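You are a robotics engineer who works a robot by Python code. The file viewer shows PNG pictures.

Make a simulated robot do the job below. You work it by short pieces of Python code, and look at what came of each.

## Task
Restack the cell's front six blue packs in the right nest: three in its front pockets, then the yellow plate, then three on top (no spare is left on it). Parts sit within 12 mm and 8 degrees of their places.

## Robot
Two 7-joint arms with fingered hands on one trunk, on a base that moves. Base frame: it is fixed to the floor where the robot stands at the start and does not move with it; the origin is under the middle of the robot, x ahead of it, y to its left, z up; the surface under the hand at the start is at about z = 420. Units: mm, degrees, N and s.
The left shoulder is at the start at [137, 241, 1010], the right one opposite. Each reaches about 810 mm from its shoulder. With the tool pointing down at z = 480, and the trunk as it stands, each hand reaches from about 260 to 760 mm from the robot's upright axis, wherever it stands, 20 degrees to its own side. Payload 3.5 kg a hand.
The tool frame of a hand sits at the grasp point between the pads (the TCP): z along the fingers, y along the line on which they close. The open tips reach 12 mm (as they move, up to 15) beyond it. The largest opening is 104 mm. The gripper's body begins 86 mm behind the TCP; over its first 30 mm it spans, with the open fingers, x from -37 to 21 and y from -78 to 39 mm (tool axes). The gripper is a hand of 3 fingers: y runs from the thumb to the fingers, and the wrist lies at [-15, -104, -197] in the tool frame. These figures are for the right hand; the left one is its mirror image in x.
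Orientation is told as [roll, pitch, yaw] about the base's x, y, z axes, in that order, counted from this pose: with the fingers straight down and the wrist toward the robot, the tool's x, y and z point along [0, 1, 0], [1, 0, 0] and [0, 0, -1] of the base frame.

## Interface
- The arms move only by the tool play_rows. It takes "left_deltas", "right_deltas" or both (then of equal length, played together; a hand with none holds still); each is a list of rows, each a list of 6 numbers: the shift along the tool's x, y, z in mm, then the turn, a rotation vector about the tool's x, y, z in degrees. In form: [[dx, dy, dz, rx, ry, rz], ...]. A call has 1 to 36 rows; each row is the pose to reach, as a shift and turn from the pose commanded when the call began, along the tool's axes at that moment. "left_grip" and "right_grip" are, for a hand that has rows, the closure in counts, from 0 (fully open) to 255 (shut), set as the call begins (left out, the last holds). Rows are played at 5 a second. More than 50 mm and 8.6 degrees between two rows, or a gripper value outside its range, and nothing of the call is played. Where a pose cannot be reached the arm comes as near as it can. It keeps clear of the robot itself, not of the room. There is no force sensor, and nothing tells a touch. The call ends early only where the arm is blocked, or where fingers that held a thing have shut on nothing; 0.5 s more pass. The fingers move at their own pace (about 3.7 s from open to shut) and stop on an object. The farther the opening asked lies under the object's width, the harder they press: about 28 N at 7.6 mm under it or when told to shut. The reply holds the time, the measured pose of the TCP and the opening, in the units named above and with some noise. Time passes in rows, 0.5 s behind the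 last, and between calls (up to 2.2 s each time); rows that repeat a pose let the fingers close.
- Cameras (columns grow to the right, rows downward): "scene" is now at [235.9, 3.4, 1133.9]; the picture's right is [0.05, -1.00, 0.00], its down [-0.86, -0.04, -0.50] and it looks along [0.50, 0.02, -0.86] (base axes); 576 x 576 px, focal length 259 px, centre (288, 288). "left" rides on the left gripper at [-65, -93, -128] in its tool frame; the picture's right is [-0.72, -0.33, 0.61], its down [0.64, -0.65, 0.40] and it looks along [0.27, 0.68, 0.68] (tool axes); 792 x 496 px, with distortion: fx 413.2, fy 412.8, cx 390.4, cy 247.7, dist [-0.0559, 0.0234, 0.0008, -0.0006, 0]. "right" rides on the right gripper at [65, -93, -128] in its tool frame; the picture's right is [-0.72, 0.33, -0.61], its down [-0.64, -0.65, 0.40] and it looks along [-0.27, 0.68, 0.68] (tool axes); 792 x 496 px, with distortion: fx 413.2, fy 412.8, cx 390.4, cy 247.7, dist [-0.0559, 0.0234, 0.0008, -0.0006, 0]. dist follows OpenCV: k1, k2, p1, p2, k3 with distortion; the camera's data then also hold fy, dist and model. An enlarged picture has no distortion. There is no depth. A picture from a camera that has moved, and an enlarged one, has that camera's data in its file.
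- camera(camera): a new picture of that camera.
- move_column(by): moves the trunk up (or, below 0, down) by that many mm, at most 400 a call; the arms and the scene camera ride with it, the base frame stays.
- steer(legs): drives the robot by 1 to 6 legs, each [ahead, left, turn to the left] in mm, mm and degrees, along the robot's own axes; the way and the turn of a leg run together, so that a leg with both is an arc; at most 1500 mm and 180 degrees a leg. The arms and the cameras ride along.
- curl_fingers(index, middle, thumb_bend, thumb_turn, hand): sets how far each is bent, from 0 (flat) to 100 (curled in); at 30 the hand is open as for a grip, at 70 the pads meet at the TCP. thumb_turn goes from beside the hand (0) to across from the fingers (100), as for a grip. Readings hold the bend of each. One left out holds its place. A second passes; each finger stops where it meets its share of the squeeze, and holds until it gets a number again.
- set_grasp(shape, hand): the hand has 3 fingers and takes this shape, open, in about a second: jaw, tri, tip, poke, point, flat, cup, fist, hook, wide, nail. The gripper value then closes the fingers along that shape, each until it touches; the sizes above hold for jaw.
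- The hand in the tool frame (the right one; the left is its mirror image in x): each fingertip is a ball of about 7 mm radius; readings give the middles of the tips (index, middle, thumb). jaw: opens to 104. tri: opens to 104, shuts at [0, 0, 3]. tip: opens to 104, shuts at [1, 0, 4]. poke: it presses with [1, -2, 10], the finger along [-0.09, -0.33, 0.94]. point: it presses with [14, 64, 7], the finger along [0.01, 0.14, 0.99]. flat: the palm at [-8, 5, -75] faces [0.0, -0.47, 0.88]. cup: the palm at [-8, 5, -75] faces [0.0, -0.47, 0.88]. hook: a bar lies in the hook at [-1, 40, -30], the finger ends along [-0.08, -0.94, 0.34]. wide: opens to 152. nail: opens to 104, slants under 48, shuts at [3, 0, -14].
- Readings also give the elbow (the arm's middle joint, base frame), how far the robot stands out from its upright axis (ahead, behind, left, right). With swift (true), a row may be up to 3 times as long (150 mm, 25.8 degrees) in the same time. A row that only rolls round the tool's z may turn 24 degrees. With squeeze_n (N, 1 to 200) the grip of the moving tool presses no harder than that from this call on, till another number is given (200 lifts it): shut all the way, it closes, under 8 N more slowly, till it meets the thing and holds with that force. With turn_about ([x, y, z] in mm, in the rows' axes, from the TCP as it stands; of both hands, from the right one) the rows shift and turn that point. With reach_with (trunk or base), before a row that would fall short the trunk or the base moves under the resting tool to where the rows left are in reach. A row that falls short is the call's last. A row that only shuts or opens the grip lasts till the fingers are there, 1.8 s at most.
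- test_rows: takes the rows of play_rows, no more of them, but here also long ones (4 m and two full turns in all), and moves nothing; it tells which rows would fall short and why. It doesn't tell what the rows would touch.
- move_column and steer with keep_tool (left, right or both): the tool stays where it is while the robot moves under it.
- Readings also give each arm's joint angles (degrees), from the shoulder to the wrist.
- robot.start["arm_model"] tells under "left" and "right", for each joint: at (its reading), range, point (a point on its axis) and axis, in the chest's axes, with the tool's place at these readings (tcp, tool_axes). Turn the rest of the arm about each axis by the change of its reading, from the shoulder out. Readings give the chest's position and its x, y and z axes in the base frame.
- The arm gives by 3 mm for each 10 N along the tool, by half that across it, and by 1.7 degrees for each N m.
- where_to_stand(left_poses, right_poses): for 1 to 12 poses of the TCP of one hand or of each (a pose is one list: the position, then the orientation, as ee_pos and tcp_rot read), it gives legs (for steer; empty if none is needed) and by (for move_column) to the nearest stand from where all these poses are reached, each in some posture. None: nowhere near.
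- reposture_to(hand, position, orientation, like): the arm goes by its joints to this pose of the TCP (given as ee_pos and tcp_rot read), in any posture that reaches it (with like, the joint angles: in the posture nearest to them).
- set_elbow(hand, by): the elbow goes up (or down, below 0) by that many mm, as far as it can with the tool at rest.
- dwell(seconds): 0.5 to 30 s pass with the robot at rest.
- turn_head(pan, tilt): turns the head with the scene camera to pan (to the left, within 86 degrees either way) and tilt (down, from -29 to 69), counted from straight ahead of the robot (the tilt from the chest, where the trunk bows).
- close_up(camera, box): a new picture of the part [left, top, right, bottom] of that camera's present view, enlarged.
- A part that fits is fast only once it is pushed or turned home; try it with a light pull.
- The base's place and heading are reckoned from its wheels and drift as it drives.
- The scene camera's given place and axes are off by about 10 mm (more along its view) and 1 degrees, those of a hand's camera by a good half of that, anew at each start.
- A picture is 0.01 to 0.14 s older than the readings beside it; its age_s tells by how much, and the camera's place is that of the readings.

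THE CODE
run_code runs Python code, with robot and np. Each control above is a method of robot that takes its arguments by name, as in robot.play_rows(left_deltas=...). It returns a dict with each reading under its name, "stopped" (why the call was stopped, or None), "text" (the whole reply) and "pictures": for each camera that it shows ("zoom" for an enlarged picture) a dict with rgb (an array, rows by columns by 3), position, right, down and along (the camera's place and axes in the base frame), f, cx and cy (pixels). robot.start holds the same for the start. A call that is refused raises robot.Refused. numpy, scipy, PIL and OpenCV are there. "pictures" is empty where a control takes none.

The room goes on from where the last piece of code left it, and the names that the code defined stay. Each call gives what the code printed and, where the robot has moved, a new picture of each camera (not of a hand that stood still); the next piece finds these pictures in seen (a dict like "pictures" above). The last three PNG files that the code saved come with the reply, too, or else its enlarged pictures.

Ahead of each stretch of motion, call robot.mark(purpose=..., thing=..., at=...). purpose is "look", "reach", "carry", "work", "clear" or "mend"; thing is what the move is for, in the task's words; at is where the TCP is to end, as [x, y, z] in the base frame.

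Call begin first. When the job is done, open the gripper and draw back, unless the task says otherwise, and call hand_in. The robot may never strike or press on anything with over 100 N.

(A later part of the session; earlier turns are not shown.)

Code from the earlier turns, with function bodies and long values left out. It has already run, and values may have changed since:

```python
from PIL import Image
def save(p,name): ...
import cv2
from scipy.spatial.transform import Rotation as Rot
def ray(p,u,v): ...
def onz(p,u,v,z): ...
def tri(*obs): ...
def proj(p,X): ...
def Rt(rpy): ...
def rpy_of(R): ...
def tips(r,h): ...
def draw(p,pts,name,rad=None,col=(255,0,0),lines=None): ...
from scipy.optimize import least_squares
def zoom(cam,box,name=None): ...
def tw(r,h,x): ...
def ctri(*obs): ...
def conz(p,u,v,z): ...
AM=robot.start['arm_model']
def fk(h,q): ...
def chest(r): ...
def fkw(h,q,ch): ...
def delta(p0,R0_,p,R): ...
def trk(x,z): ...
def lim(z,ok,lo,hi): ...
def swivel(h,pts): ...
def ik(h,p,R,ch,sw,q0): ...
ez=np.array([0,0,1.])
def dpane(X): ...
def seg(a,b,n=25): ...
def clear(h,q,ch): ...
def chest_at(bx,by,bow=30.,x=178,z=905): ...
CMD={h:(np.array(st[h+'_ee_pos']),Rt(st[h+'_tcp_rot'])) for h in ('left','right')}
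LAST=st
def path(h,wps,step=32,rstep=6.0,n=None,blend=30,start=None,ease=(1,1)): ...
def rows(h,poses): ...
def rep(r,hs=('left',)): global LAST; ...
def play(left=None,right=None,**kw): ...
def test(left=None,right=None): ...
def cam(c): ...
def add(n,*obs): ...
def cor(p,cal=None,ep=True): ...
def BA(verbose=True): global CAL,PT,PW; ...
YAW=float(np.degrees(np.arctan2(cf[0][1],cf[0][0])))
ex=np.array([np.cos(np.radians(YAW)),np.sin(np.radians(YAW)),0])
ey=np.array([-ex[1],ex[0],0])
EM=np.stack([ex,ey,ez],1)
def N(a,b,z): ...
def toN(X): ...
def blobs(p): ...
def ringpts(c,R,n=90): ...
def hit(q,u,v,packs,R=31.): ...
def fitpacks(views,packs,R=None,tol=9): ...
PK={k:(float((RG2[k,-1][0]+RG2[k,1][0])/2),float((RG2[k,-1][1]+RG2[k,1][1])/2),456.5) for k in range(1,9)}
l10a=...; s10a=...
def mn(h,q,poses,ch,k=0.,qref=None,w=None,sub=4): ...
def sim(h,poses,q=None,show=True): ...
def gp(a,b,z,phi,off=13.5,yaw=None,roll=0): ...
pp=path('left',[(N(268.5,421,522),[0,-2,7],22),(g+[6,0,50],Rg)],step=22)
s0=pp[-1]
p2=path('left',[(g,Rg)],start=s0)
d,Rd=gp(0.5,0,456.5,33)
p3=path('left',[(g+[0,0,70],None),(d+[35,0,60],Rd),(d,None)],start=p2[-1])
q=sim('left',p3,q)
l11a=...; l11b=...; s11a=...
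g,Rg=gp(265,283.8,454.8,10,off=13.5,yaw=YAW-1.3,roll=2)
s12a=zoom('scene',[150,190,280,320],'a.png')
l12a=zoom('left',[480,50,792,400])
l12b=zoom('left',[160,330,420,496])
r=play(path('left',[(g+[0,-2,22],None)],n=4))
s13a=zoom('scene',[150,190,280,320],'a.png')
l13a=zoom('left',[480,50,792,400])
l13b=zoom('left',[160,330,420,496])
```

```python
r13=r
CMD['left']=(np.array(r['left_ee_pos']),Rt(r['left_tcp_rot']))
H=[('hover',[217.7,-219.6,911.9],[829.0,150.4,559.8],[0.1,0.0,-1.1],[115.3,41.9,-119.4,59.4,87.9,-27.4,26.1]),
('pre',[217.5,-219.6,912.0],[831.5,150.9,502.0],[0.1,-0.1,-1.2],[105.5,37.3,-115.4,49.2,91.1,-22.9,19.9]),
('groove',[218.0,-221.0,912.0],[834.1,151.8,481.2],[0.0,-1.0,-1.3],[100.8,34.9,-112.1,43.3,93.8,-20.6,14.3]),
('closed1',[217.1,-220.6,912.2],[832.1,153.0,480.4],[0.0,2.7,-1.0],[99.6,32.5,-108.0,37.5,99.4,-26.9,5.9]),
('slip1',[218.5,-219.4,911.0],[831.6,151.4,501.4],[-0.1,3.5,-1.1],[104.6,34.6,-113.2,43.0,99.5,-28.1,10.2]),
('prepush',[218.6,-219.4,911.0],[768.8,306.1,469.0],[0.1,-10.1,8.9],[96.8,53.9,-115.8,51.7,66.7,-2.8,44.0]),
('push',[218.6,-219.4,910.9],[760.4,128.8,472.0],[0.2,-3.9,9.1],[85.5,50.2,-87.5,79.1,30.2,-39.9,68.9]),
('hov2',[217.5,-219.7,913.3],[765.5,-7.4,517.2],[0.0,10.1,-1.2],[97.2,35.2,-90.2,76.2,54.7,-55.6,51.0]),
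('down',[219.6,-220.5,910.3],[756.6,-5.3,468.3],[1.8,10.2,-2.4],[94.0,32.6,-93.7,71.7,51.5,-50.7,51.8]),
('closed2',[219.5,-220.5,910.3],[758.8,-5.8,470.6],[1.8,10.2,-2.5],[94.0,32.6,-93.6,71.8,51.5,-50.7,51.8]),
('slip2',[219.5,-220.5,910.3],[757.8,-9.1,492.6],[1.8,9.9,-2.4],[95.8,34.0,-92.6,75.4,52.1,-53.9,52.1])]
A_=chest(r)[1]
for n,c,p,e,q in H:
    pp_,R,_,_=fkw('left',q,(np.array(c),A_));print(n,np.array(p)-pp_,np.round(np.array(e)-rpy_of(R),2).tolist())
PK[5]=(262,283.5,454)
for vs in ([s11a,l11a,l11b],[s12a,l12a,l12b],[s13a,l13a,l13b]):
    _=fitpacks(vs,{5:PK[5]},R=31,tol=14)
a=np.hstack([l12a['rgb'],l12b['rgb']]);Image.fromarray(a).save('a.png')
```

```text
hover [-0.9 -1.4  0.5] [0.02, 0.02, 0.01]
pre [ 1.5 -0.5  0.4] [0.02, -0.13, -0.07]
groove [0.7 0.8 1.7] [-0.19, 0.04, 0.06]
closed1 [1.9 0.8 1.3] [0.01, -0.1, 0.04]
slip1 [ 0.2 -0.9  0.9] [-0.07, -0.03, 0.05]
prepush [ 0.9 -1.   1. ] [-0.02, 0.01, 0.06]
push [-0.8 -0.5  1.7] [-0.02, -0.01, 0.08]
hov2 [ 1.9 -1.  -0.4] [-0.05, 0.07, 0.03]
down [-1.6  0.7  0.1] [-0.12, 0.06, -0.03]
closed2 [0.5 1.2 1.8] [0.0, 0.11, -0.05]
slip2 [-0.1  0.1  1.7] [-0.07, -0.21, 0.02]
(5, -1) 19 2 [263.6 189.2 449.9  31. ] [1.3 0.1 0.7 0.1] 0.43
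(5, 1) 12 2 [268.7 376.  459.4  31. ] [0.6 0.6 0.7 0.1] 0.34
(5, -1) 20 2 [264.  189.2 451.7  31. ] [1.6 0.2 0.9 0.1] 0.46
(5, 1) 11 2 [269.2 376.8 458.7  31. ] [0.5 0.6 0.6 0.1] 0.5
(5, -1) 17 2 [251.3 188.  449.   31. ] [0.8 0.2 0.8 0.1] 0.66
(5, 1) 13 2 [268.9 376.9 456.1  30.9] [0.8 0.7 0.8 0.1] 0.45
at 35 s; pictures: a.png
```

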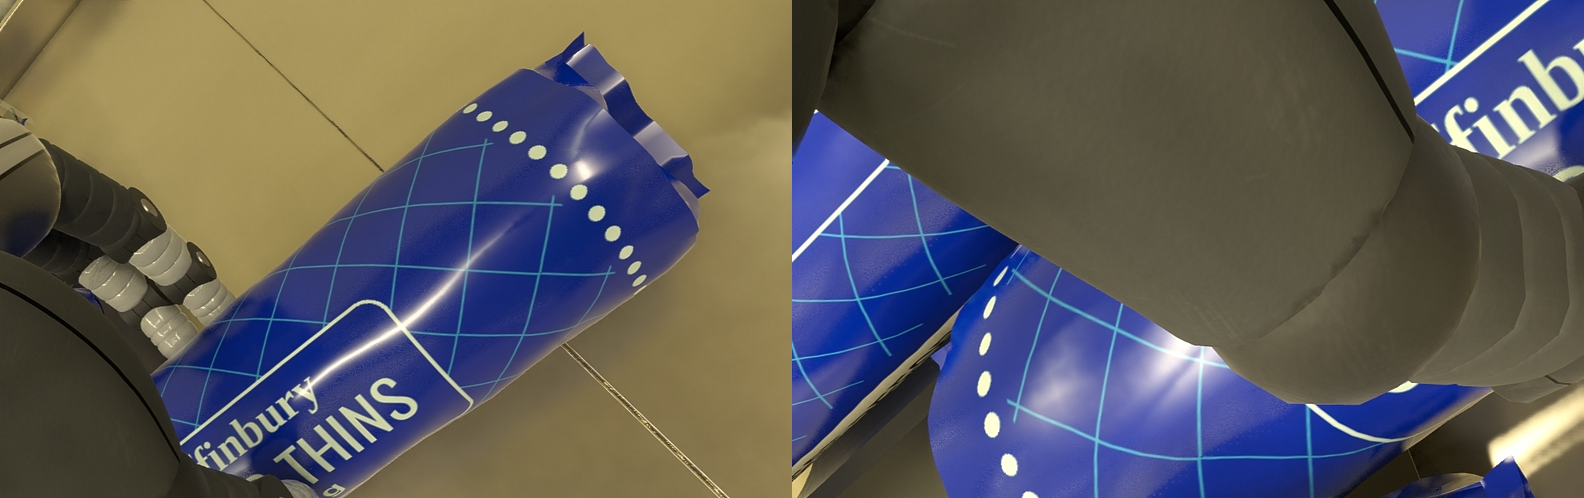

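```python
def fitcyl(views,c,ax,tol=12,verbose=True):
    c=np.array(c,float);ax=np.array(ax,float)/np.linalg.norm(ax);R=31.;HL=94.15
    e1=np.cross(ax,ez);e1/=np.linalg.norm(e1);e2=np.cross(e1,ax);Os=[];Ds=[];Sg=[];Wt=[]
    for p in views:
        q=cor(p)
        for u,v in blobs2(p,c):
            o,d=ray(q,u,v);oo=o-c;op=oo-ax*(oo@ax);dp=d-ax*(d@ax);A=dp@dp;B=op@dp;di=B*B-A*(op@op-R*R)
            if di<0 or np.sqrt(di/A)/R<0.35: continue
            t=(-B-np.sqrt(di))/A;s=(oo+t*d)@ax
            if abs(abs(s)-HL)<tol: Os.append(o);Ds.append(d);Sg.append(np.sign(s));Wt.append(p['cam'])
    Os,Ds,Sg=np.array(Os),np.array(Ds),np.array(Sg);th=np.linspace(-1,np.pi+1,1500)
    def model(x):
        a=ax+e1*x[3]/57.3+e2*x[4]/57.3;a/=np.linalg.norm(a);return c+x[:3],a
    def f(x):
        cc,a=model(x);u1=np.cross(a,ez);u1/=np.linalg.norm(u1);u2=np.cross(u1,a)
        nr=np.cos(th)[:,None]*u1+np.sin(th)[:,None]*u2
        V=(cc+R*nr)[None]+(Sg[:,None]*HL*a-Os)[:,None];Pp=V-(V*Ds[:,None]).sum(2)[...,None]*Ds[:,None]
        j=(np.linalg.norm(Pp,axis=2)+100*((Ds@nr.T)>0)).argmin(1);tt=-np.sin(th[j])[:,None]*u1+np.cos(th[j])[:,None]*u2
        nn=np.cross(tt,Ds);nn/=np.linalg.norm(nn,axis=1)[:,None]
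        return np.concatenate([(Pp[np.arange(len(j)),j]*nn).sum(1)/0.4,x/[5,5,4,4,3]])
    s=least_squares(f,np.zeros(5),loss='soft_l1');cc,a=model(s.x);sd=np.sqrt(np.diag(np.linalg.pinv(s.jac.T@s.jac)))
    an=a@EM
    if verbose: print('centre',toN(cc),'yaw %.1f roll %.1f'%(np.degrees(-np.arctan2(an[0],an[1])),np.degrees(np.arcsin(an[2]))),'sd',sd,'n',{(w,int(g)):sum(1 for w2,g2 in zip(Wt,Sg) if (w2,g2)==(w,g)) for w,g in set(zip(Wt,Sg))},'res %.2f'%(np.median(np.abs(s.fun))*.4))
    return cc,a
def blobs2(p,c):
    im=np.asarray(p['rgb']).astype(np.uint8);g=im[...,0]
    n,lab,stt,cen=cv2.connectedComponentsWithStats((g>125).astype(np.uint8),connectivity=4)
    q=cor(p);out=[]
    for i in range(1,n):
        u,v=cen[i];X=onz(q,u,v,c[2]+24);dd=(X-q['position'])@q['along']
        if dd<=0: continue
        dpx=3.2*p['f']/dd;a=stt[i,4];w,h=stt[i,2],stt[i,3]
        if a<max(3,0.15*dpx**2) or a>1.6*dpx**2 or max(w,h)>1.8*dpx+1 or a<0.5*w*h: continue
        r_=int(dpx*0.9+2);x0,y0=int(u),int(v)
        if x0<r_ or y0<r_ or x0+r_>=g.shape[1] or y0+r_>=g.shape[0]: continue
        pa=im[y0-r_:y0+r_+1,x0-r_:x0+r_+1].reshape(-1,3).astype(int)
        if np.mean(pa[:,2]-pa[:,0]>30)<0.45: continue
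        out.append((u,v))
    return np.array(out).reshape(-1,2)
def axN(yaw,roll): return EM@np.array([-np.sin(np.radians(yaw)),np.cos(np.radians(yaw)),np.tan(np.radians(roll))])
fitcyl([s11a,l11a,l11b],N(266,283,454),axN(-1.5,2));fitcyl([s12a,l12a,l12b],N(266,283,454),axN(-1.5,2))
c5,a5=fitcyl([s13a,l13a,l13b],N(260.5,282.7,454),axN(-5,2))
def tcp(r,h='left'):
    p,R,_,_=fkw(h,r[h+'_joint angles'],chest(r));return 0.6*(p+[0.3,-0.2,1.0])+0.4*np.array(r[h+'_ee_pos'])
cn=toN(c5)
assert np.abs(cn-[260.5,282.7,454]).max()<4
g,Rg=gp(cn[0],cn[1],454,8,off=1.0,yaw=YAW-4.8,roll=2)
robot.mark(purpose='mend',thing='blue pack',at=g.tolist())
r=play(path('left',[(g+[4,0,46],Rg)],n=9),left_grip=58)
if r['left_width']>60:
    r=play(path('left',[(g,Rg)],n=5))
    print(toN(tcp(r)),toN(tips(r,'left')))
s14a=zoom('scene',[150,190,280,320],'a.png')
```

```text
centre [268.7 283.9 453.9] yaw -1.7 roll 2.2 sd [0.5 0.1 0.4 0.3 0.2] n {('scene', -1): 9, ('left', -1): 11, ('scene', 1): 9, ('left', 1): 2} res 0.13
centre [267.1 283.8 454.7] yaw -2.0 roll 2.2 sd [0.5 0.1 0.3 0.3 0.2] n {('scene', -1): 10, ('left', -1): 10, ('scene', 1): 8, ('left', 1): 4} res 0.11
centre [262.3 282.2 453.2] yaw -3.8 roll 2.3 sd [0.5 0.1 0.3 0.2 0.2] n {('scene', -1): 10, ('left', -1): 9, ('scene', 1): 8, ('left', 1): 5} res 0.12
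t 37.2 stopped None chest [219.6, -220.5, 910.3] base [46.4, -222.3, 0.1]
left [755.5, -7.4, 501.1] [2.1, 8.3, -5.9] err [-1.   0.5  0.2] w 79.7 bend [39.0, 39.0, 39.0, 99.0] tips [[-5.1, 46.8, 4.2], [10.7, 46.8, 3.6], [-0.4, -48.2, 2.4]]
   q [96.3, 36.1, -92.5, 78.7, 51.0, -52.7, 50.3] elbow [474.7, 175.7, 809.4] sw 1 {'upper': 77, 'fore': 80, 'wrist': 185, 'hand': 195, 'cam': 209, 'thumb': 244}
t 38.5 stopped None chest [219.6, -220.5, 910.3] base [46.4, -222.3, 0.1]
left [753.1, -7.3, 454.1] [2.1, 8.2, -5.8] err [ 0.6  0.6 -0.8] w 79.7 bend [39.0, 39.0, 39.0, 99.0] tips [[-5.1, 46.8, 4.2], [10.7, 46.8, 3.6], [-0.4, -48.2, 2.4]]
   q [91.2, 33.2, -92.7, 72.5, 47.7, -47.7, 50.6] elbow [473.6, 161.7, 780.3] sw 1 {'upper': 53, 'fore': 55, 'wrist': 179, 'hand': 189, 'cam': 206, 'thumb': 240}
[263.2 280.6 454.4] [[308.1 272.7 443.1]
 [309.5 288.4 444.3]
 [215.  284.8 458.6]]
at 39 s; pictures: scene, left, a.png
```

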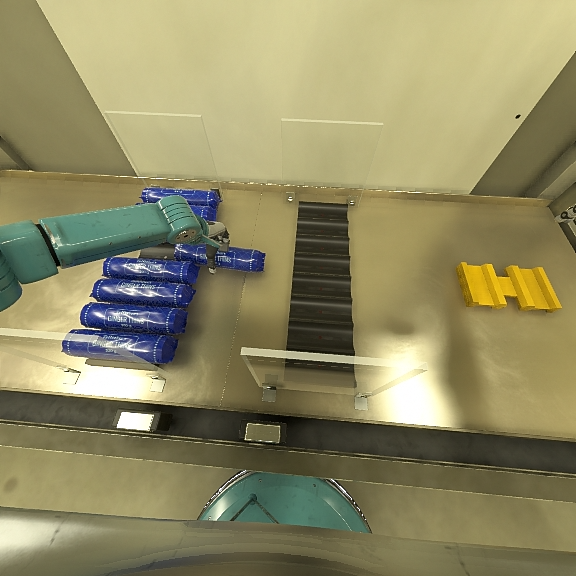

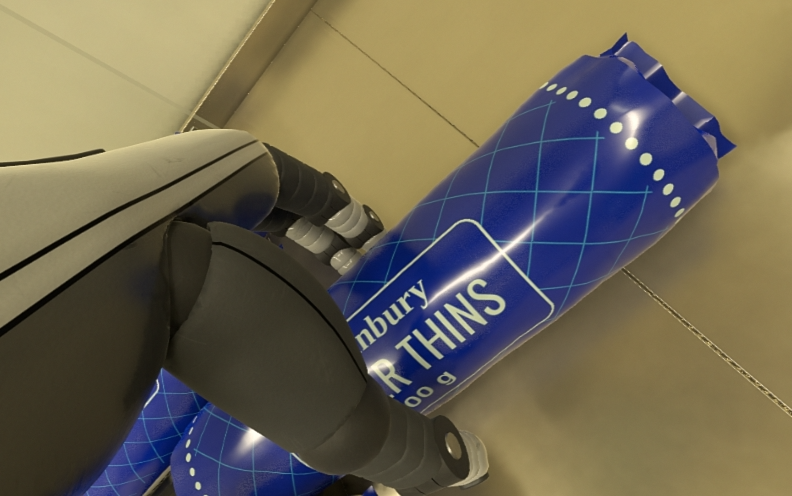

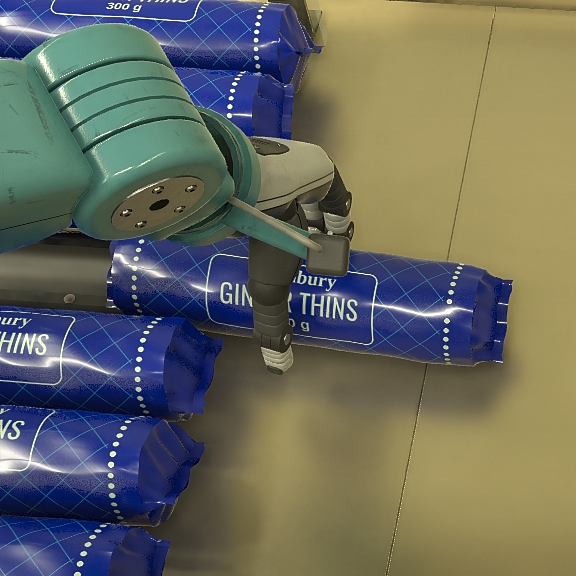

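```python
robot.mark(purpose='reach',thing='blue pack',at=g.tolist())
r=play([(g,Rg)],left_grip=255,squeeze_n=16)
print(toN(tcp(r)),toN(tips(r,'left')))
def views(c,half=135):
    C=cam('scene');uv=proj(cor(C),[c+ey*half+ez*30,c-ey*half+ez*30,c+ey*half-ez*30,c-ey*half-ez*30]);m=uv.mean(0);w=max(np.ptp(uv[:,0])/2,48)
    return [zoom('scene',[max(0,m[0]-w),max(0,m[1]-w),min(576,m[0]+w),min(576,m[1]+w)]),zoom('left',[480,20,792,330]),zoom('left',[130,330,390,496])]
def inhand(r,c,a,h='left'):
    R=Rt(r[h+'_tcp_rot']);ct=R.T@(c-tcp(r,h));at=R.T@a;print('in hand',ct,np.degrees(at[1:]));return ct,at
V=views(g);c,a=fitcyl(V,g+Rg@[1.5,0,1],Rg[:,0]);inhand(r,c,a)
if r['left_width']>52:
    robot.mark(purpose='carry',thing='blue pack',at=d.tolist())
    r=play(path('left',[(g+[0,0,20],None)],n=4))
    print(toN(tcp(r)),toN(tips(r,'left')))
    V=views(tcp(r));c,a=fitcyl(V,tcp(r)+Rg@[1.5,0,1],Rg[:,0]);ct,at=inhand(r,c,a)
save(V[0],'a.png')
```

```text
t 40.1 stopped None chest [219.6, -220.4, 910.3] base [46.4, -222.3, 0.1]
left [752.9, -7.1, 453.6] [2.1, 8.4, -5.9] err [ 0.4  0.8 -1.3] w 55.8 bend [48.0, 48.0, 49.0, 100.0] tips [[-5.6, 34.7, 3.7], [11.5, 35.7, 4.0], [-0.1, -35.2, 2.5]]
   q [91.2, 33.2, -92.7, 72.5, 47.6, -47.7, 50.5] elbow [473.6, 161.7, 780.3] sw 1 {'upper': 53, 'fore': 55, 'wrist': 179, 'hand': 189, 'cam': 205, 'thumb': 240}
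[263.2 280.9 454.2] [[295.9 273.3 444.7]
 [298.4 290.2 444.8]
 [227.7 284.3 456.3]]
centre [262.8 280.4 456.1] yaw -4.1 roll 1.7 sd [0.5 0.1 0.3 0.2 0.2] n {('scene', -1): 9, ('left', -1): 9, ('scene', 1): 6, ('left', 1): 3} res 0.10
in hand [-0.4 -0.7 -1.8] [-0.8  0.5]
t 41.3 stopped None chest [219.8, -220.4, 910.2] base [46.4, -222.3, 0.1]
left [751.4, -6.9, 474.1] [2.2, 8.2, -5.9] err [-1.1  1.  -0.8] w 55.3 bend [48.0, 48.0, 49.0, 100.0] tips [[-5.6, 34.7, 3.7], [11.5, 34.9, 3.7], [-0.1, -35.2, 2.5]]
   q [92.8, 35.0, -91.8, 76.3, 48.3, -50.6, 50.7] elbow [475.1, 170.1, 789.6] sw 1 {'upper': 61, 'fore': 63, 'wrist': 178, 'hand': 188, 'cam': 205, 'thumb': 239}
[262.1 281.  474.6] [[294.5 273.5 465.3]
 [296.2 290.5 465.9]
 [226.2 284.5 476.6]]
centre [262.8 280.8 475.7] yaw -4.1 roll 2.2 sd [0.4 0.1 0.3 0.2 0.2] n {('scene', -1): 9, ('left', -1): 9, ('scene', 1): 7, ('left', 1): 3} res 0.14
in hand [-0.1  0.5 -1.3] [-0.9  0.1]
at 41 s; pictures: scene, left, a.png
```

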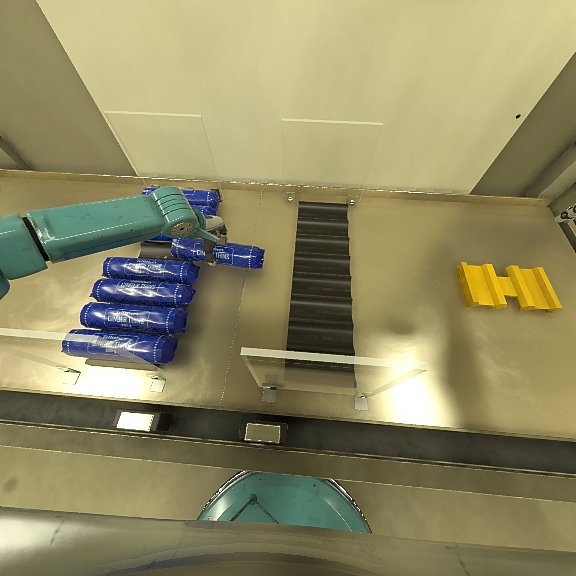

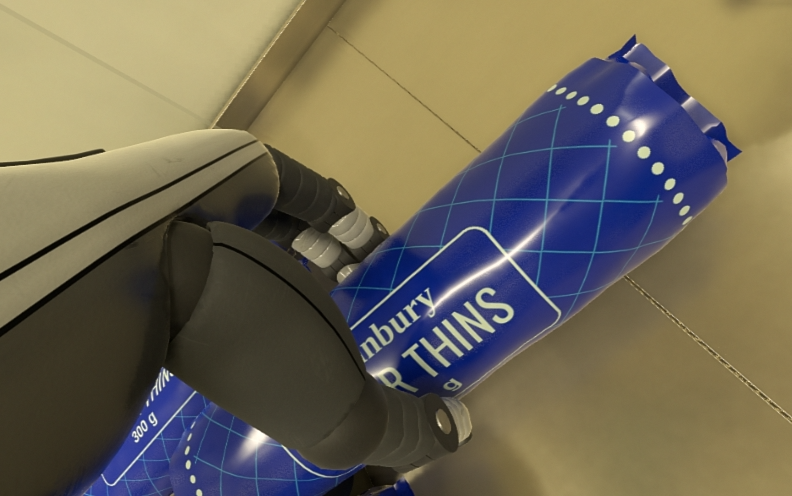

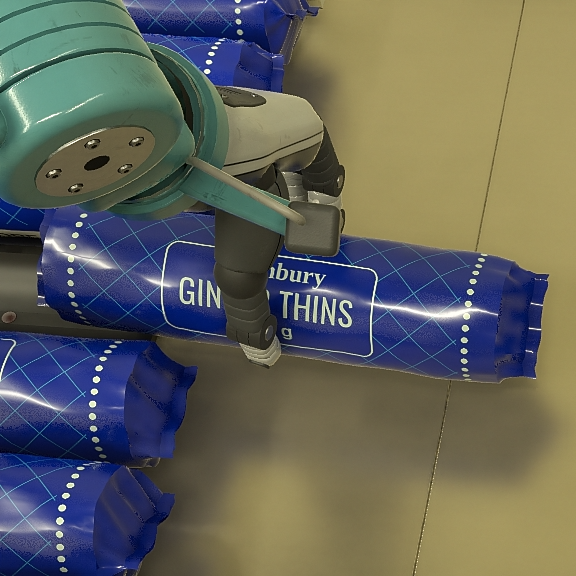

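```python
def place_pose(a,b,z,phi,ct,at):
    R=Rt([0,phi,YAW]);v=np.cross(R@at,ey);R=Rot.from_rotvec(v).as_matrix()@R
    return N(a,b,z)-R@ct,R
at_=at*[1,0.6,0.6];at_/=np.linalg.norm(at_)
d,Rd=place_pose(3,0,468.5,32,ct,at_)
pp=path('left',[(g+[0,-8,82],None,28),(d+[50,8,60],Rd,40),(d+[9,0,17],None)],step=30)
q=sim('left',pp);sim('left',[(d,Rd)],q)
if test(pp):
    robot.mark(purpose='carry',thing='blue pack',at=d.tolist())
    r=play(pp)
    print(toN(tcp(r)),toN(tips(r,'left')))
    V=views(tcp(r));c,a=fitcyl(V,tcp(r)+Rd@ct,Rd@at);inhand(r,c,a);save(V[0],'a.png')
```

```text
n 18 min clear [39 32 19 27 13 -8] q end [ 87.   3. -95.  93.  54. -85.  91.] sw -18 margin [ 72.  26.  52.  48. 105.  28.  81.]
n 1 min clear [ 31  19   6  16   4 -17] q end [ 86.   3. -97.  92.  52. -84.  92.] sw -18 margin [ 84.  26.  50.  52. 112.  31.  80.]
every row is in reach
left fingertips at the last pose, as now bent (base frame): [[522.0, -289.0, 463.0], [522.0, -272.0, 463.0], [462.0, -281.0, 502.0]]
t 45.1 stopped None chest [219.7, -220.5, 910.4] base [46.4, -222.3, 0.1]
left [494.0, -282.0, 484.3] [-0.2, 32.2, -1.8] err [-1.1  0.9 -0.4] w 55.3 bend [48.0, 48.0, 49.0, 100.0] tips [[-5.6, 34.7, 3.7], [11.5, 34.9, 3.7], [-0.1, -35.2, 2.5]]
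   q [88.3, 3.6, -96.4, 92.9, 55.1, -83.9, 91.5] elbow [497.6, 10.1, 750.2] sw -16 {'upper': 43, 'fore': 32, 'wrist': 19, 'hand': 27, 'cam': 13, 'thumb': -8}
[ 10.6   1.2 484.6] [[ 37.1  -4.8 462.7]
 [ 37.4  12.3 462.5]
 [-21.4   1.3 500.9]]
centre [ 11.1   1.6 484.9] yaw 0.7 roll 1.4 sd [0.7 0.2 0.5 0.6 0.3] n {('scene', -1): 5, ('left', -1): 7, ('scene', 1): 6, ('left', 1): 3} res 0.12
in hand [ 0.4  0.3 -0.5] [-1.8 -0.8]
at 45 s; pictures: scene, left, a.png
```

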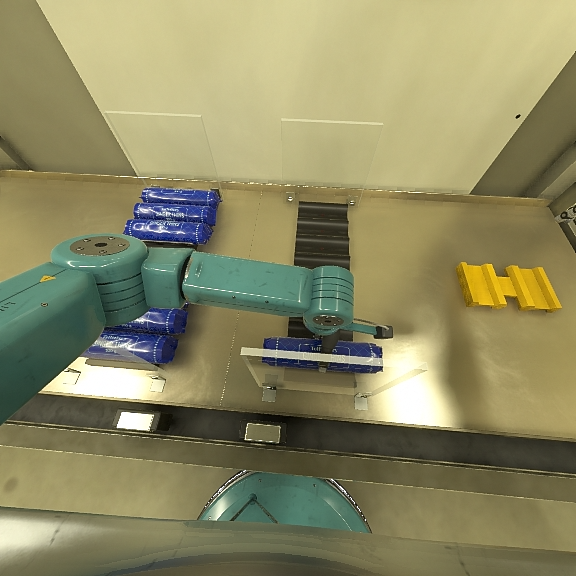

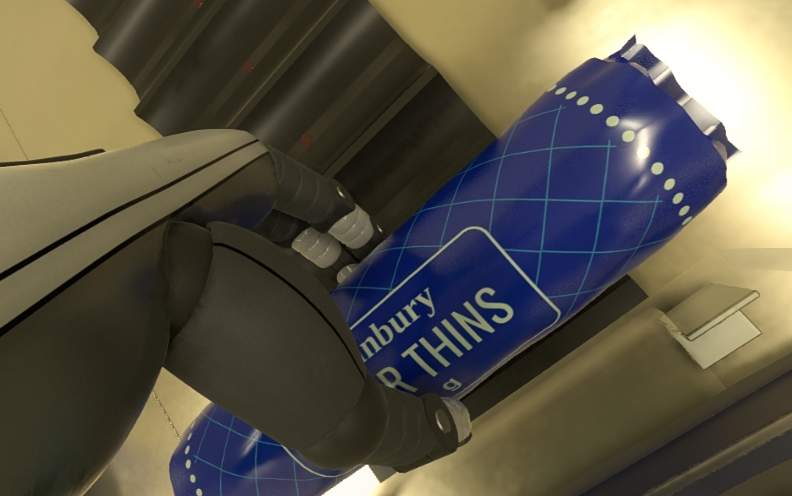

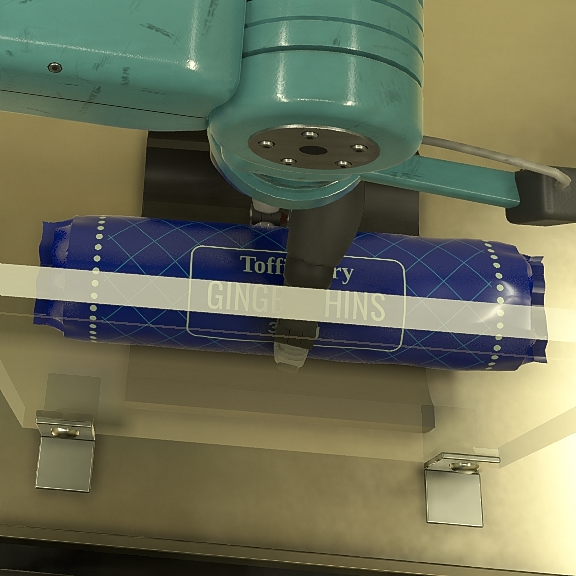

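```python
ct=np.array([0.6,0.3,-0.8]);at_=np.array([1,-0.022,-0.008]);at_/=np.linalg.norm(at_)
d,Rd=place_pose(4,-0.5,467,30,ct,at_)
robot.mark(purpose='carry',thing='blue pack',at=d.tolist())
r=play(path('left',[(d,Rd)],n=4));print(toN(tcp(r)),toN(tips(r,'left')))
robot.mark(purpose='clear',thing='blue pack',at=(d+[6,0,2]).tolist())
r=play(path('left',[(d+ex*6+ez*2,None)],n=3),left_grip=82);print(toN(tcp(r)),toN(tips(r,'left')))
V=views(N(0,0,457));c,a=fitcyl(V,N(0,0,457),ey);save(V[0],'a.png')
```

```text
t 46.2 stopped None chest [219.4, -220.5, 910.6] base [46.4, -222.3, 0.1]
left [487.9, -284.0, 469.1] [-1.3, 30.1, -2.6] err [0.4 0.1 2.6] w 55.1 bend [49.0, 48.0, 49.0, 100.0] tips [[-5.6, 34.7, 3.7], [11.5, 34.9, 3.7], [-0.1, -35.2, 2.5]]
   q [86.4, 3.6, -98.3, 93.5, 50.8, -82.1, 93.3] elbow [492.6, 9.5, 740.7] sw -17 {'upper': 33, 'fore': 13, 'wrist': 0, 'hand': 10, 'cam': 0, 'thumb': -16}
[  4.   -1.2 468.9] [[ 31.8  -7.4 448.6]
 [ 32.2   9.7 448.2]
 [-28.   -0.4 484.6]]
t 47.3 stopped None chest [219.9, -219.9, 912.4] base [46.4, -222.3, 0.1]
left [492.1, -285.4, 471.1] [-1.5, 30.2, -2.7] err [-1.4 -1.2  2.6] w 66.5 bend [47.0, 45.0, 44.0, 99.0] tips [[-6.5, 37.1, 3.6], [10.9, 40.0, 2.3], [-0.1, -43.7, 3.6]]
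   q [86.6, 3.3, -97.8, 92.5, 51.4, -81.9, 92.4] elbow [491.4, 12.9, 739.9] sw -17 {'upper': 36, 'fore': 20, 'wrist': 7, 'hand': 17, 'cam': 5, 'thumb': -11}
[  8.7  -2.6 471.8] [[ 38.1  -9.7 449.5]
 [ 41.5   7.7 448.7]
 [-31.6  -1.5 490. ]]
centre [  0.7  -1.2 457.8] yaw 1.0 roll -0.3 sd [0.7 0.2 0.5 0.8 0.4] n {('scene', -1): 2, ('left', -1): 7, ('scene', 1): 3, ('left', 1): 4} res 0.07
at 47 s; pictures: scene, left, a.png
```

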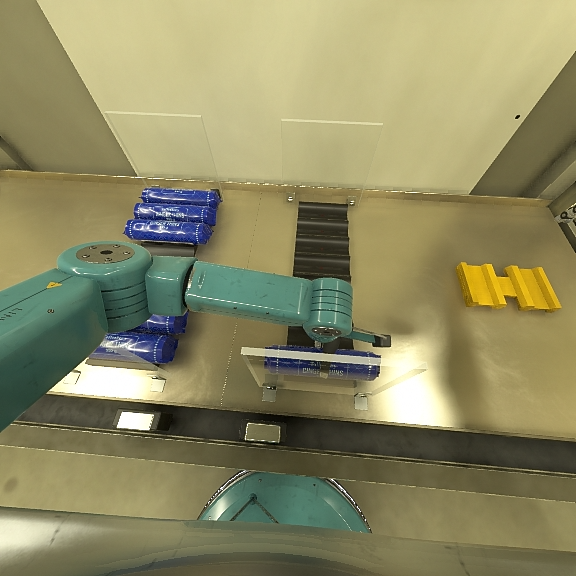

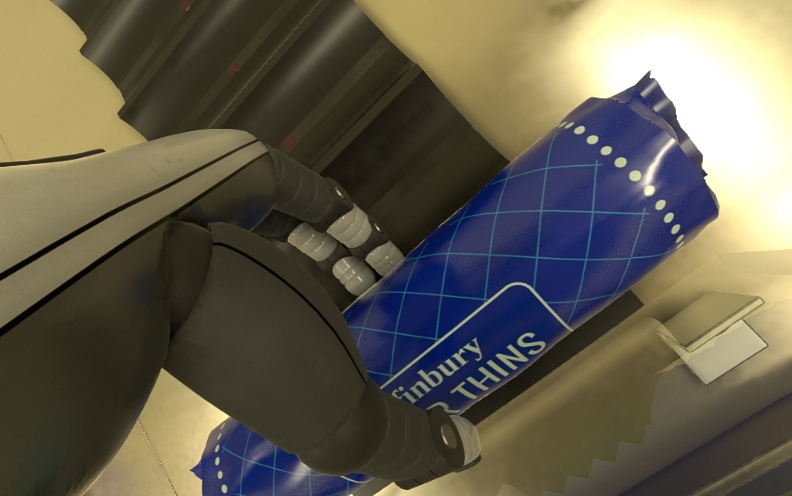

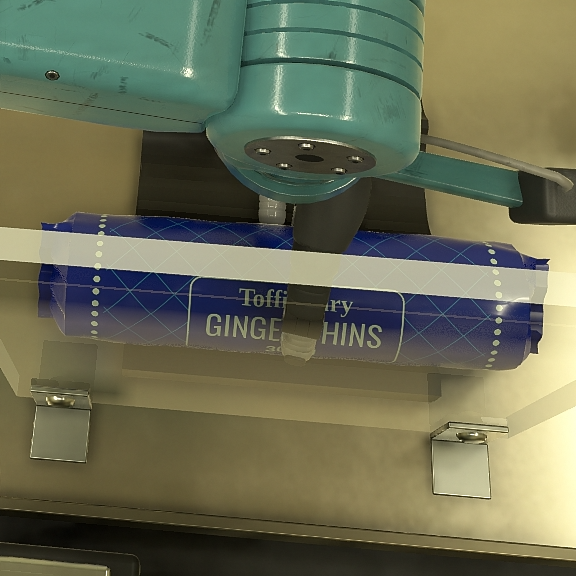

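```python
p0=CMD['left'][0]
g=N(332,442,462.3);Rg=Rt([0,-16,YAW])
pp=path('left',[(p0+ex*45+ez*70,None,35),(N(230,250,560),[0,8,YAW],60),(g+[0,0,75],Rg,25),(g+[0,0,35],None)],step=38)
q=sim('left',pp);q=sim('left',[(g,Rg)],q)
CH=chest(LAST)
for sw in (0,15,30,45):
    q2,e,es=ik('left',g,Rg,CH,sw,q);print(sw,q2.round(),round(e,1),clear('left',q2,CH))
pr_=path('left',[(p0+ex*50+ez*85,None)],step=30);q1=sim('left',pr_)
for sw in (15,25):
    q2,e,es=ik('left',g+[0,0,90],Rg,CH,sw,q)
    for s in np.linspace(0,1,7):
        qq=q1+(q2-q1)*s;p,R,pts,_=fkw('left',qq,CH);print('  ',toN(p).round(),rpy_of(R).round(),pts[3].round(),min(clear('left',qq,CH).values()))
    qq=sim('left',path('left',[(g,Rg)],start=(g+[0,0,90],Rg)),q2)
    d2,Rd2=place_pose(68,0,459,25,np.array([1,0,8.]),np.array([1,0,0.]))
    qq=sim('left',path('left',[(g+[-10,0,80],None),(d2+[25,8,70],Rd2,40),(d2,None)],start=(g,Rg)),qq)
```

```text
n 20 min clear [39 24 11 21  9 -7] q end [ 86.  48. -87.  65.  27. -18.  61.] sw 7 margin [ 70.  26.  49.  43. 105.  29.  80.]
n 1 min clear [ 36  19 164 174 211 291] q end [ 82.  43. -84.  57.  23. -14.  63.] sw 6 margin [ 88.  66.  63.  55. 141. 101. 109.]
0 [ 78.  43. -77.  57.  28. -15.  52.] 0.0 {'upper': 27, 'fore': 9, 'wrist': 164, 'hand': 174, 'cam': 211, 'thumb': 291}
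15 [ 88.  43. -96.  57.  13. -13.  82.] 0.0 {'upper': 51, 'fore': 35, 'wrist': 164, 'hand': 174, 'cam': 211, 'thumb': 291}
30 [  97.   41. -116.   57.   -9.  -12.  117.] 0.0 {'upper': 74, 'fore': 61, 'wrist': 164, 'hand': 174, 'cam': 211, 'thumb': 291}
45 [ 104.   38. -134.   57.  -26.  -15.  148.] 0.0 {'upper': 97, 'fore': 84, 'wrist': 164, 'hand': 174, 'cam': 211, 'thumb': 291}
n 6 min clear [38 22  9 19  8 -8] q end [ 96.   4. -90.  92.  61. -88.  87.] sw -15 margin [ 74.  26.  49.  51. 103.  27.  80.]
   [ 59.  -1. 553.] [-1. 30. -3.] [518.  11. 789.] 39
   [133.  42. 533.] [-5. 23. -0.] [518.  54. 794.] 81
   [202. 102. 521.] [-8. 15.  2.] [512.  97. 800.] 84
   [259. 176. 518.] [-8.  6.  3.] [500. 138. 808.] 87
   [302. 261. 524.] [-7. -2.  3.] [483. 177. 818.] 91
   [327. 351. 536.] [ -5. -10.   2.] [460. 212. 828.] 92
   [332. 442. 552.] [ -0. -16.  -1.] [432. 244. 839.] 89
n 6 min clear [ 46  30 164 174 211 291] q end [ 86.  44. -92.  57.  16. -13.  75.] sw 12 margin [ 70.  67.  46.  55. 134.  94.  97.]
n 23 min clear [50 33 47 57 53 49] q end [  92.    1. -101.   83.   53.  -76.   89.] sw -9 margin [ 68.  24.  46.  42. 106.  34.  83.]
   [ 59.  -1. 553.] [-1. 30. -3.] [518.  11. 789.] 39
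   [139.  46. 530.] [-4. 21.  1.] [521.  53. 800.] 87
   [213. 110. 519.] [-6. 11.  4.] [517.  94. 812.] 96
   [272. 186. 520.] [-6.  2.  5.] [508. 134. 825.] 105
   [313. 270. 528.] [-6. -6.  4.] [492. 172. 838.] 113
   [334. 357. 541.] [ -3. -12.   2.] [471. 207. 851.] 113
   [332. 442. 552.] [  0. -16.  -1.] [444. 238. 862.] 109
n 6 min clear [ 58  43 164 174 211 291] q end [  91.   43. -102.   57.    7.  -12.   92.] sw 19 margin [ 61.  66.  31.  55. 142.  96.  80.]
n 23 min clear [63 47 47 57 53 49] q end [ 101.   -2. -113.   83.   62.  -67.   95.] sw 6 margin [56. 21. 29. 42. 96. 44. 77.]
at 47 s; pictures: none, as the robot has not moved
```

```python
pp=path('left',[(p0+ex*45+ez*70,None,35),(N(230,250,555),[0,8,YAW],60),(g+[-2,0,75],Rg,25),(g+[0,0,30],None)],step=38)
if test(pp):
    robot.mark(purpose='reach',thing='blue pack',at=g.tolist())
    r=play(pp,left_grip=97)
    print(toN(tcp(r)),toN(tips(r,'left')))
    V=views(N(*PK[6]));c,a=fitcyl(V,N(*PK[6]),ey);save(V[0],'a.png')
    V=views(N(0,0,457));fitcyl(V[:1],N(0,0,457),ey);save(V[0],'b.png')
```

```text
every row is in reach
left fingertips at the last pose, as now bent (base frame): [[862.0, 146.0, 498.0], [864.0, 163.0, 500.0], [784.0, 153.0, 477.0]]
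t 51.8 stopped None chest [219.0, -220.4, 911.1] base [46.4, -222.3, 0.1]
left [824.9, 150.2, 494.4] [0.1, -15.9, -1.5] err [-0.7 -1.7  2.1] w 64.1 bend [45.0, 45.0, 46.0, 99.0] tips [[-5.2, 38.9, 3.4], [11.3, 39.3, 3.9], [0.1, -39.9, 3.4]]
   q [86.3, 47.4, -86.4, 64.4, 27.7, -18.4, 60.3] elbow [429.5, 222.3, 787.3] sw 7 {'upper': 55, 'fore': 37, 'wrist': 165, 'hand': 175, 'cam': 211, 'thumb': 291}
[331.9 440.5 494.6] [[369.7 434.9 501.8]
 [370.3 451.4 501.4]
 [293.9 440.6 480.2]]
centre [338.7 443.9 458.2] yaw -0.3 roll 1.2 sd [0.3 0.1 0.3 0.2 0.2] n {('scene', -1): 11, ('left', -1): 9, ('scene', 1): 3, ('left', 1): 4} res 0.12
centre [  1.1  -1.2 457. ] yaw 0.7 roll -0.2 sd [1.3 0.6 2.3 1.1 2. ] n {('scene', -1): 4, ('scene', 1): 4} res 0.07
at 52 s; pictures: scene, left, a.png, b.png
```

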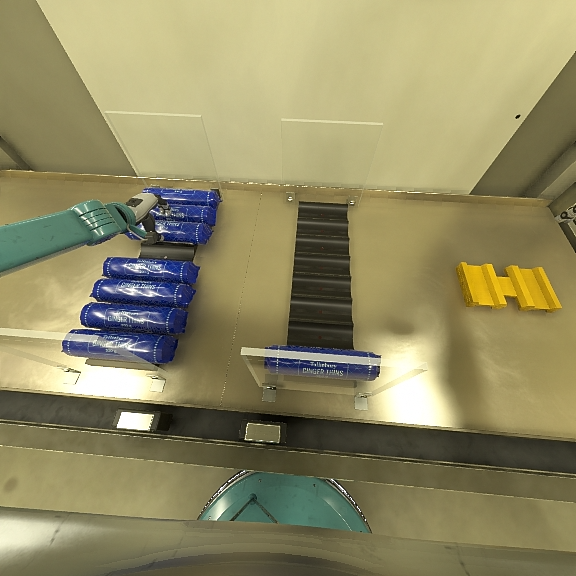

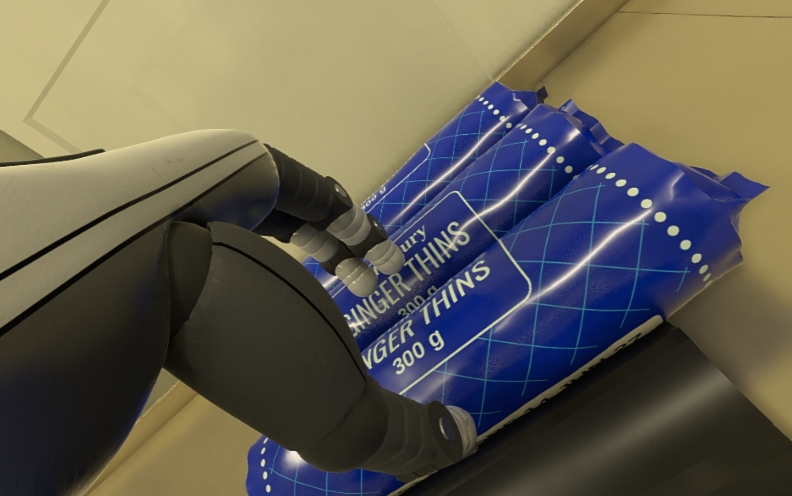

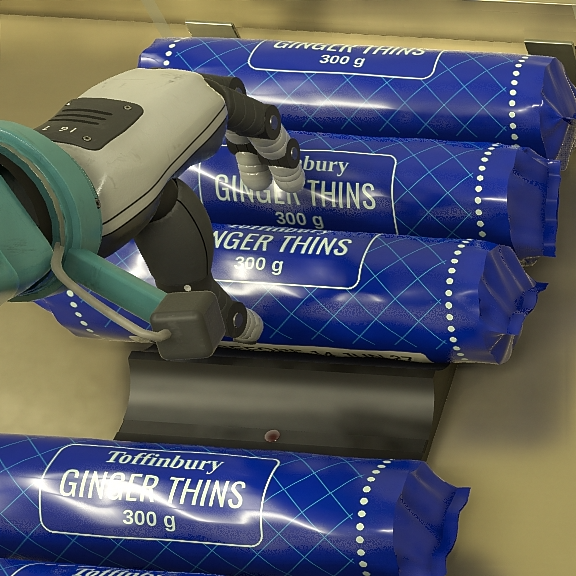

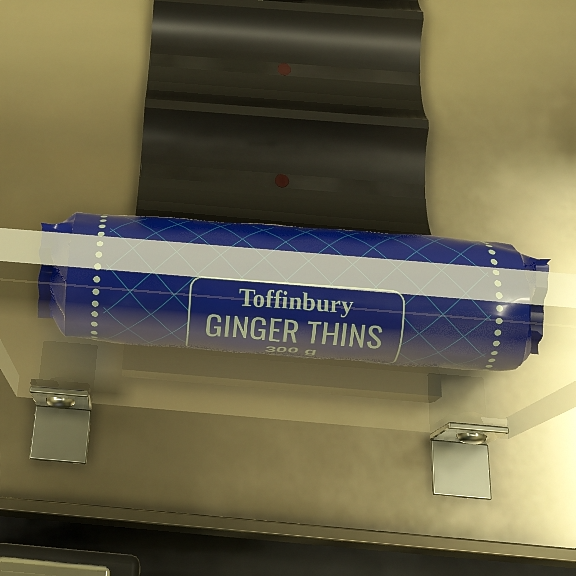

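```python
g=N(331.8,443,459.5);Rg=Rt([0,-14.5,YAW])
robot.mark(purpose='reach',thing='blue pack',at=g.tolist())
r=play(path('left',[(g,Rg)],n=6))
def tipsN(r,h='left'): return toN(tcp(r,h)+np.array(r[h+'_fingertips'])@Rt(r[h+'_tcp_rot']).T)
print(toN(tcp(r)),tipsN(r))
def fix(p,r,h='left'):
    if p['cam']==h and not p.get('fixed'): p['position']=np.array(p['position'])+tcp(r,h)-np.array(r[h+'_ee_pos']);p['fixed']=True
    return p
def look(r,c,ax=None,name='a.png'):
    V=[fix(p,r) for p in views(c)];c,a=fitcyl(V,c,ey if ax is None else ax);ct,at=inhand(r,c,a)
    if name: save(V[0],name)
    return V,c,a,ct,at
V,c,a,ct,at=look(r,N(*PK[6]));fitcyl(V,N(*PK[7]),ey);
```

```text
t 53.4 stopped None chest [218.3, -219.8, 911.5] base [46.4, -222.3, 0.1]
left [825.0, 153.6, 462.1] [0.0, -14.9, -1.3] err [-0.4  0.7  2.6] w 63.5 bend [45.0, 46.0, 46.0, 99.0] tips [[-5.2, 38.9, 3.4], [11.2, 38.0, 4.1], [0.1, -39.9, 3.4]]
   q [83.9, 43.1, -86.6, 56.0, 28.3, -13.8, 59.2] elbow [435.5, 206.2, 770.3] sw 7 {'upper': 39, 'fore': 24, 'wrist': 167, 'hand': 177, 'cam': 212, 'thumb': 291}
[331.9 443.6 463.1] [[370.4 438.3 469.8]
 [369.7 454.7 468.9]
 [294.2 443.8 449.6]]
centre [335.2 442.2 458.2] yaw 0.1 roll 0.4 sd [0.6 0.1 0.3 0.3 0.2] n {('scene', -1): 12, ('left', -1): 9, ('left', 1): 4} res 0.08
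in hand [-1.4  1.9  5.6] [-0.  -0.4]
centre [407.2 444.9 457.2] yaw -0.4 roll -0.2 sd [1.9 0.3 0.4 0.8 0.2] n {('scene', -1): 8, ('left', -1): 5, ('scene', 1): 2} res 0.08
at 54 s; pictures: scene, left, a.png
```

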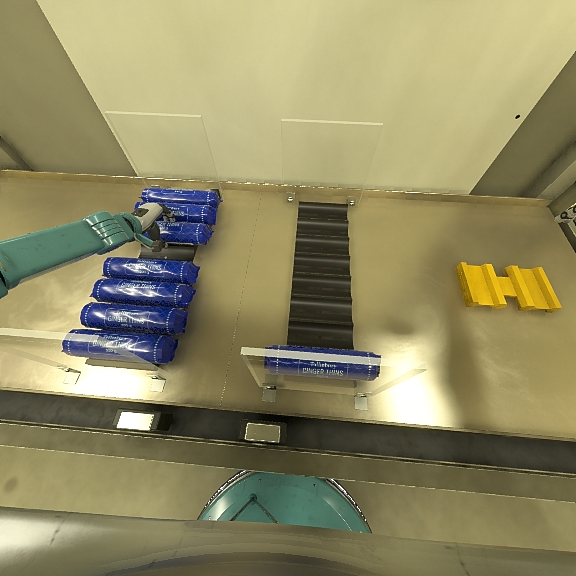

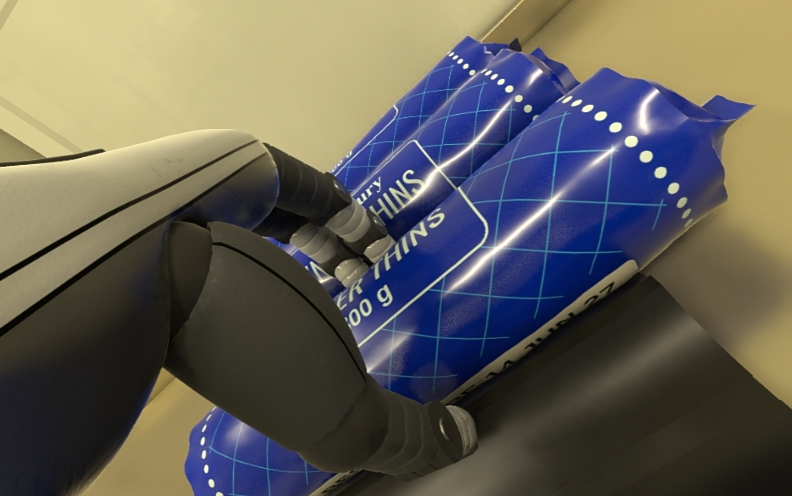

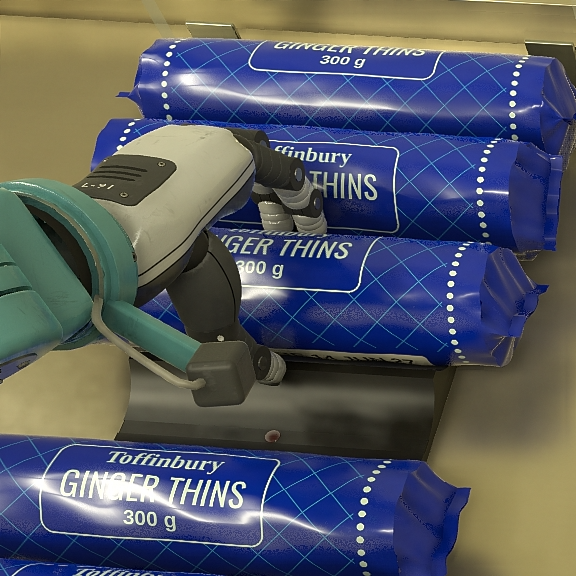

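```python
g=N(331.0,442.5,457.0);Rg=Rt([0,-12.5,YAW])
pp=path('left',[(g,Rg)],n=2)
r=play(pp+[pp[-1]]*4,left_grip=255,squeeze_n=16)
print(toN(tcp(r)),tipsN(r))
V,c,a,ct,at=look(r,c,name='b.png')
if r['left_width']>53 and ct[2]<7:
    robot.mark(purpose='carry',thing='blue pack',at=N(68,0,465).tolist())
    r=play(path('left',[(g+ez*22-ex*3,None)],n=4))
    print(toN(tcp(r)),tipsN(r))
    V,c,a,ct,at=look(r,tcp(r)+Rg@ct)
```

```text
t 55.7 stopped None chest [218.2, -219.9, 910.8] base [46.4, -222.3, 0.1]
left [827.2, 153.7, 465.2] [0.1, -14.2, -1.4] err [2.6 1.3 8.2] w 56.3 bend [48.0, 48.0, 48.0, 100.0] tips [[-5.8, 35.1, 3.8], [10.4, 35.3, 4.2], [0.7, -37.0, 3.0]]
   q [86.3, 42.4, -90.6, 54.4, 32.8, -13.0, 57.5] elbow [441.9, 202.8, 772.8] sw 10 {'upper': 44, 'fore': 32, 'wrist': 172, 'hand': 182, 'cam': 217, 'thumb': 295}
[334.4 444.3 464.4] [[369.3 438.4 469.3]
 [369.7 454.6 469. ]
 [299.3 445.1 452.4]]
centre [336.4 444.  457.3] yaw 0.6 roll 0.9 sd [0.6 0.1 0.4 0.3 0.2] n {('scene', -1): 11, ('left', -1): 9, ('left', 1): 4} res 0.12
in hand [-0.3  0.2  7.4] [-0.5 -0.9]
at 56 s; pictures: scene, left, b.png
```

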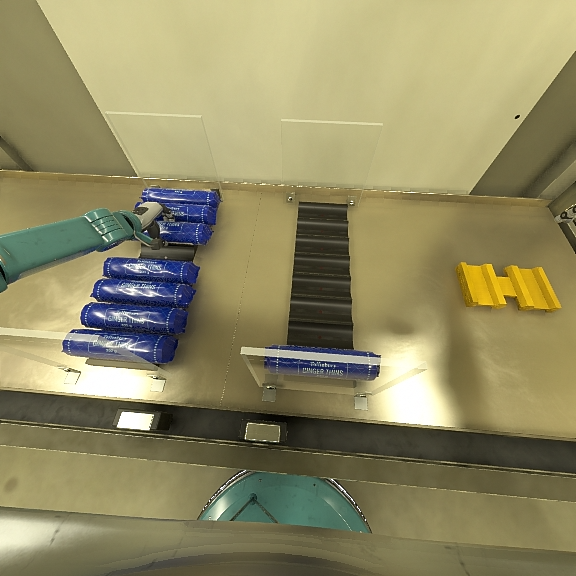

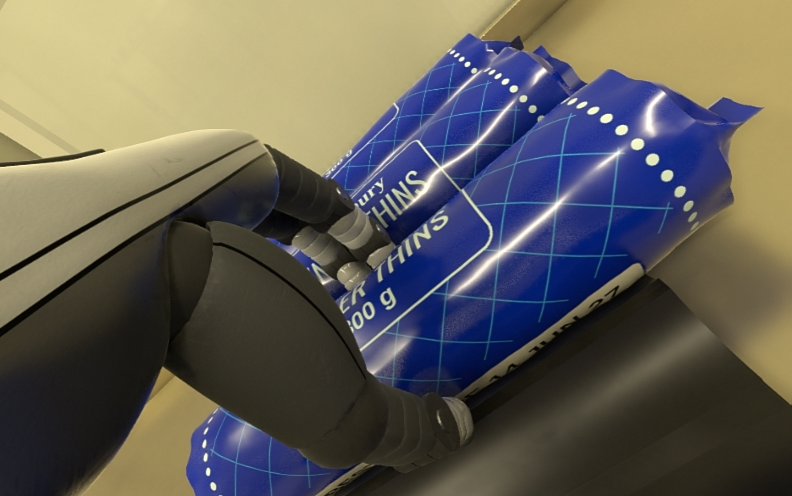

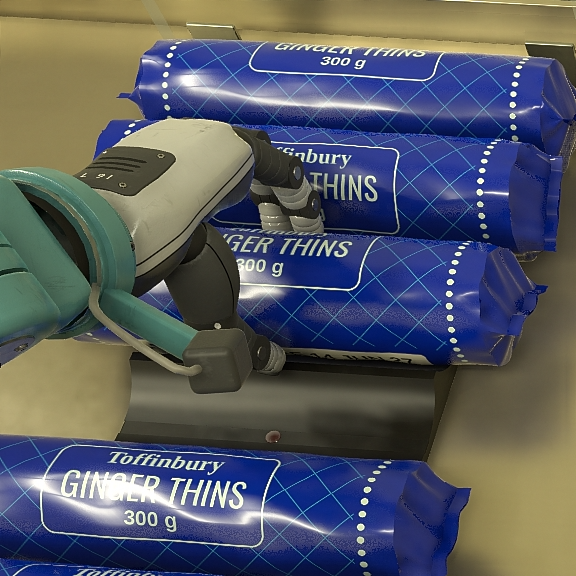

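```python
Vb=V
robot.mark(purpose='carry',thing='blue pack',at=N(68,0,465).tolist())
r=play(path('left',[(g+ez*20-ex*1,[0,-14,YAW])],n=4))
print(toN(tcp(r)),tipsN(r))
V,c,a,ct,at=look(r,tcp(r)+Rg@ct)
def shift(V0,V1):
    for i in (1,2):
        A,B=blobs2(V0[i],V0[i]['position']-[0,0,125]),blobs2(V1[i],V1[i]['position']-[0,0,125])
        if len(A) and len(B):
            Dm=B[None]-A[:,None];j=np.linalg.norm(Dm,axis=2).argmin(1);print('dot shift px',np.median(Dm[np.arange(len(A)),j],0),len(A),len(B))
shift(Vb,V)
```

```text
t 56.9 stopped None chest [218.4, -219.7, 911.9] base [46.4, -222.3, 0.1]
left [823.6, 152.1, 476.5] [0.2, -13.5, -1.3] err [ 0.  -0.4 -0.5] w 55.8 bend [48.0, 48.0, 48.0, 100.0] tips [[-5.8, 35.1, 3.8], [11.6, 35.3, 4.3], [-0.1, -35.9, 3.1]]
   q [87.8, 45.2, -90.6, 60.0, 33.5, -16.6, 57.3] elbow [439.5, 211.8, 785.2] sw 10 {'upper': 55, 'fore': 39, 'wrist': 169, 'hand': 179, 'cam': 213, 'thumb': 290}
[330.1 442.8 478. ] [[365.1 436.9 482.5]
 [365.4 454.3 482.1]
 [295.9 442.7 466.6]]
centre [332.2 441.4 472.9] yaw 0.2 roll -0.3 sd [0.6 0.1 0.4 0.3 0.2] n {('scene', -1): 11, ('left', -1): 7, ('left', 1): 4} res 0.10
in hand [-1.4  0.9  5.5] [-0.3  0.4]
dot shift px [-5.8  8.7] 22 18
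dot shift px [ 7.2 -0.6] 4 4
at 58 s; pictures: scene, left, a.png
```

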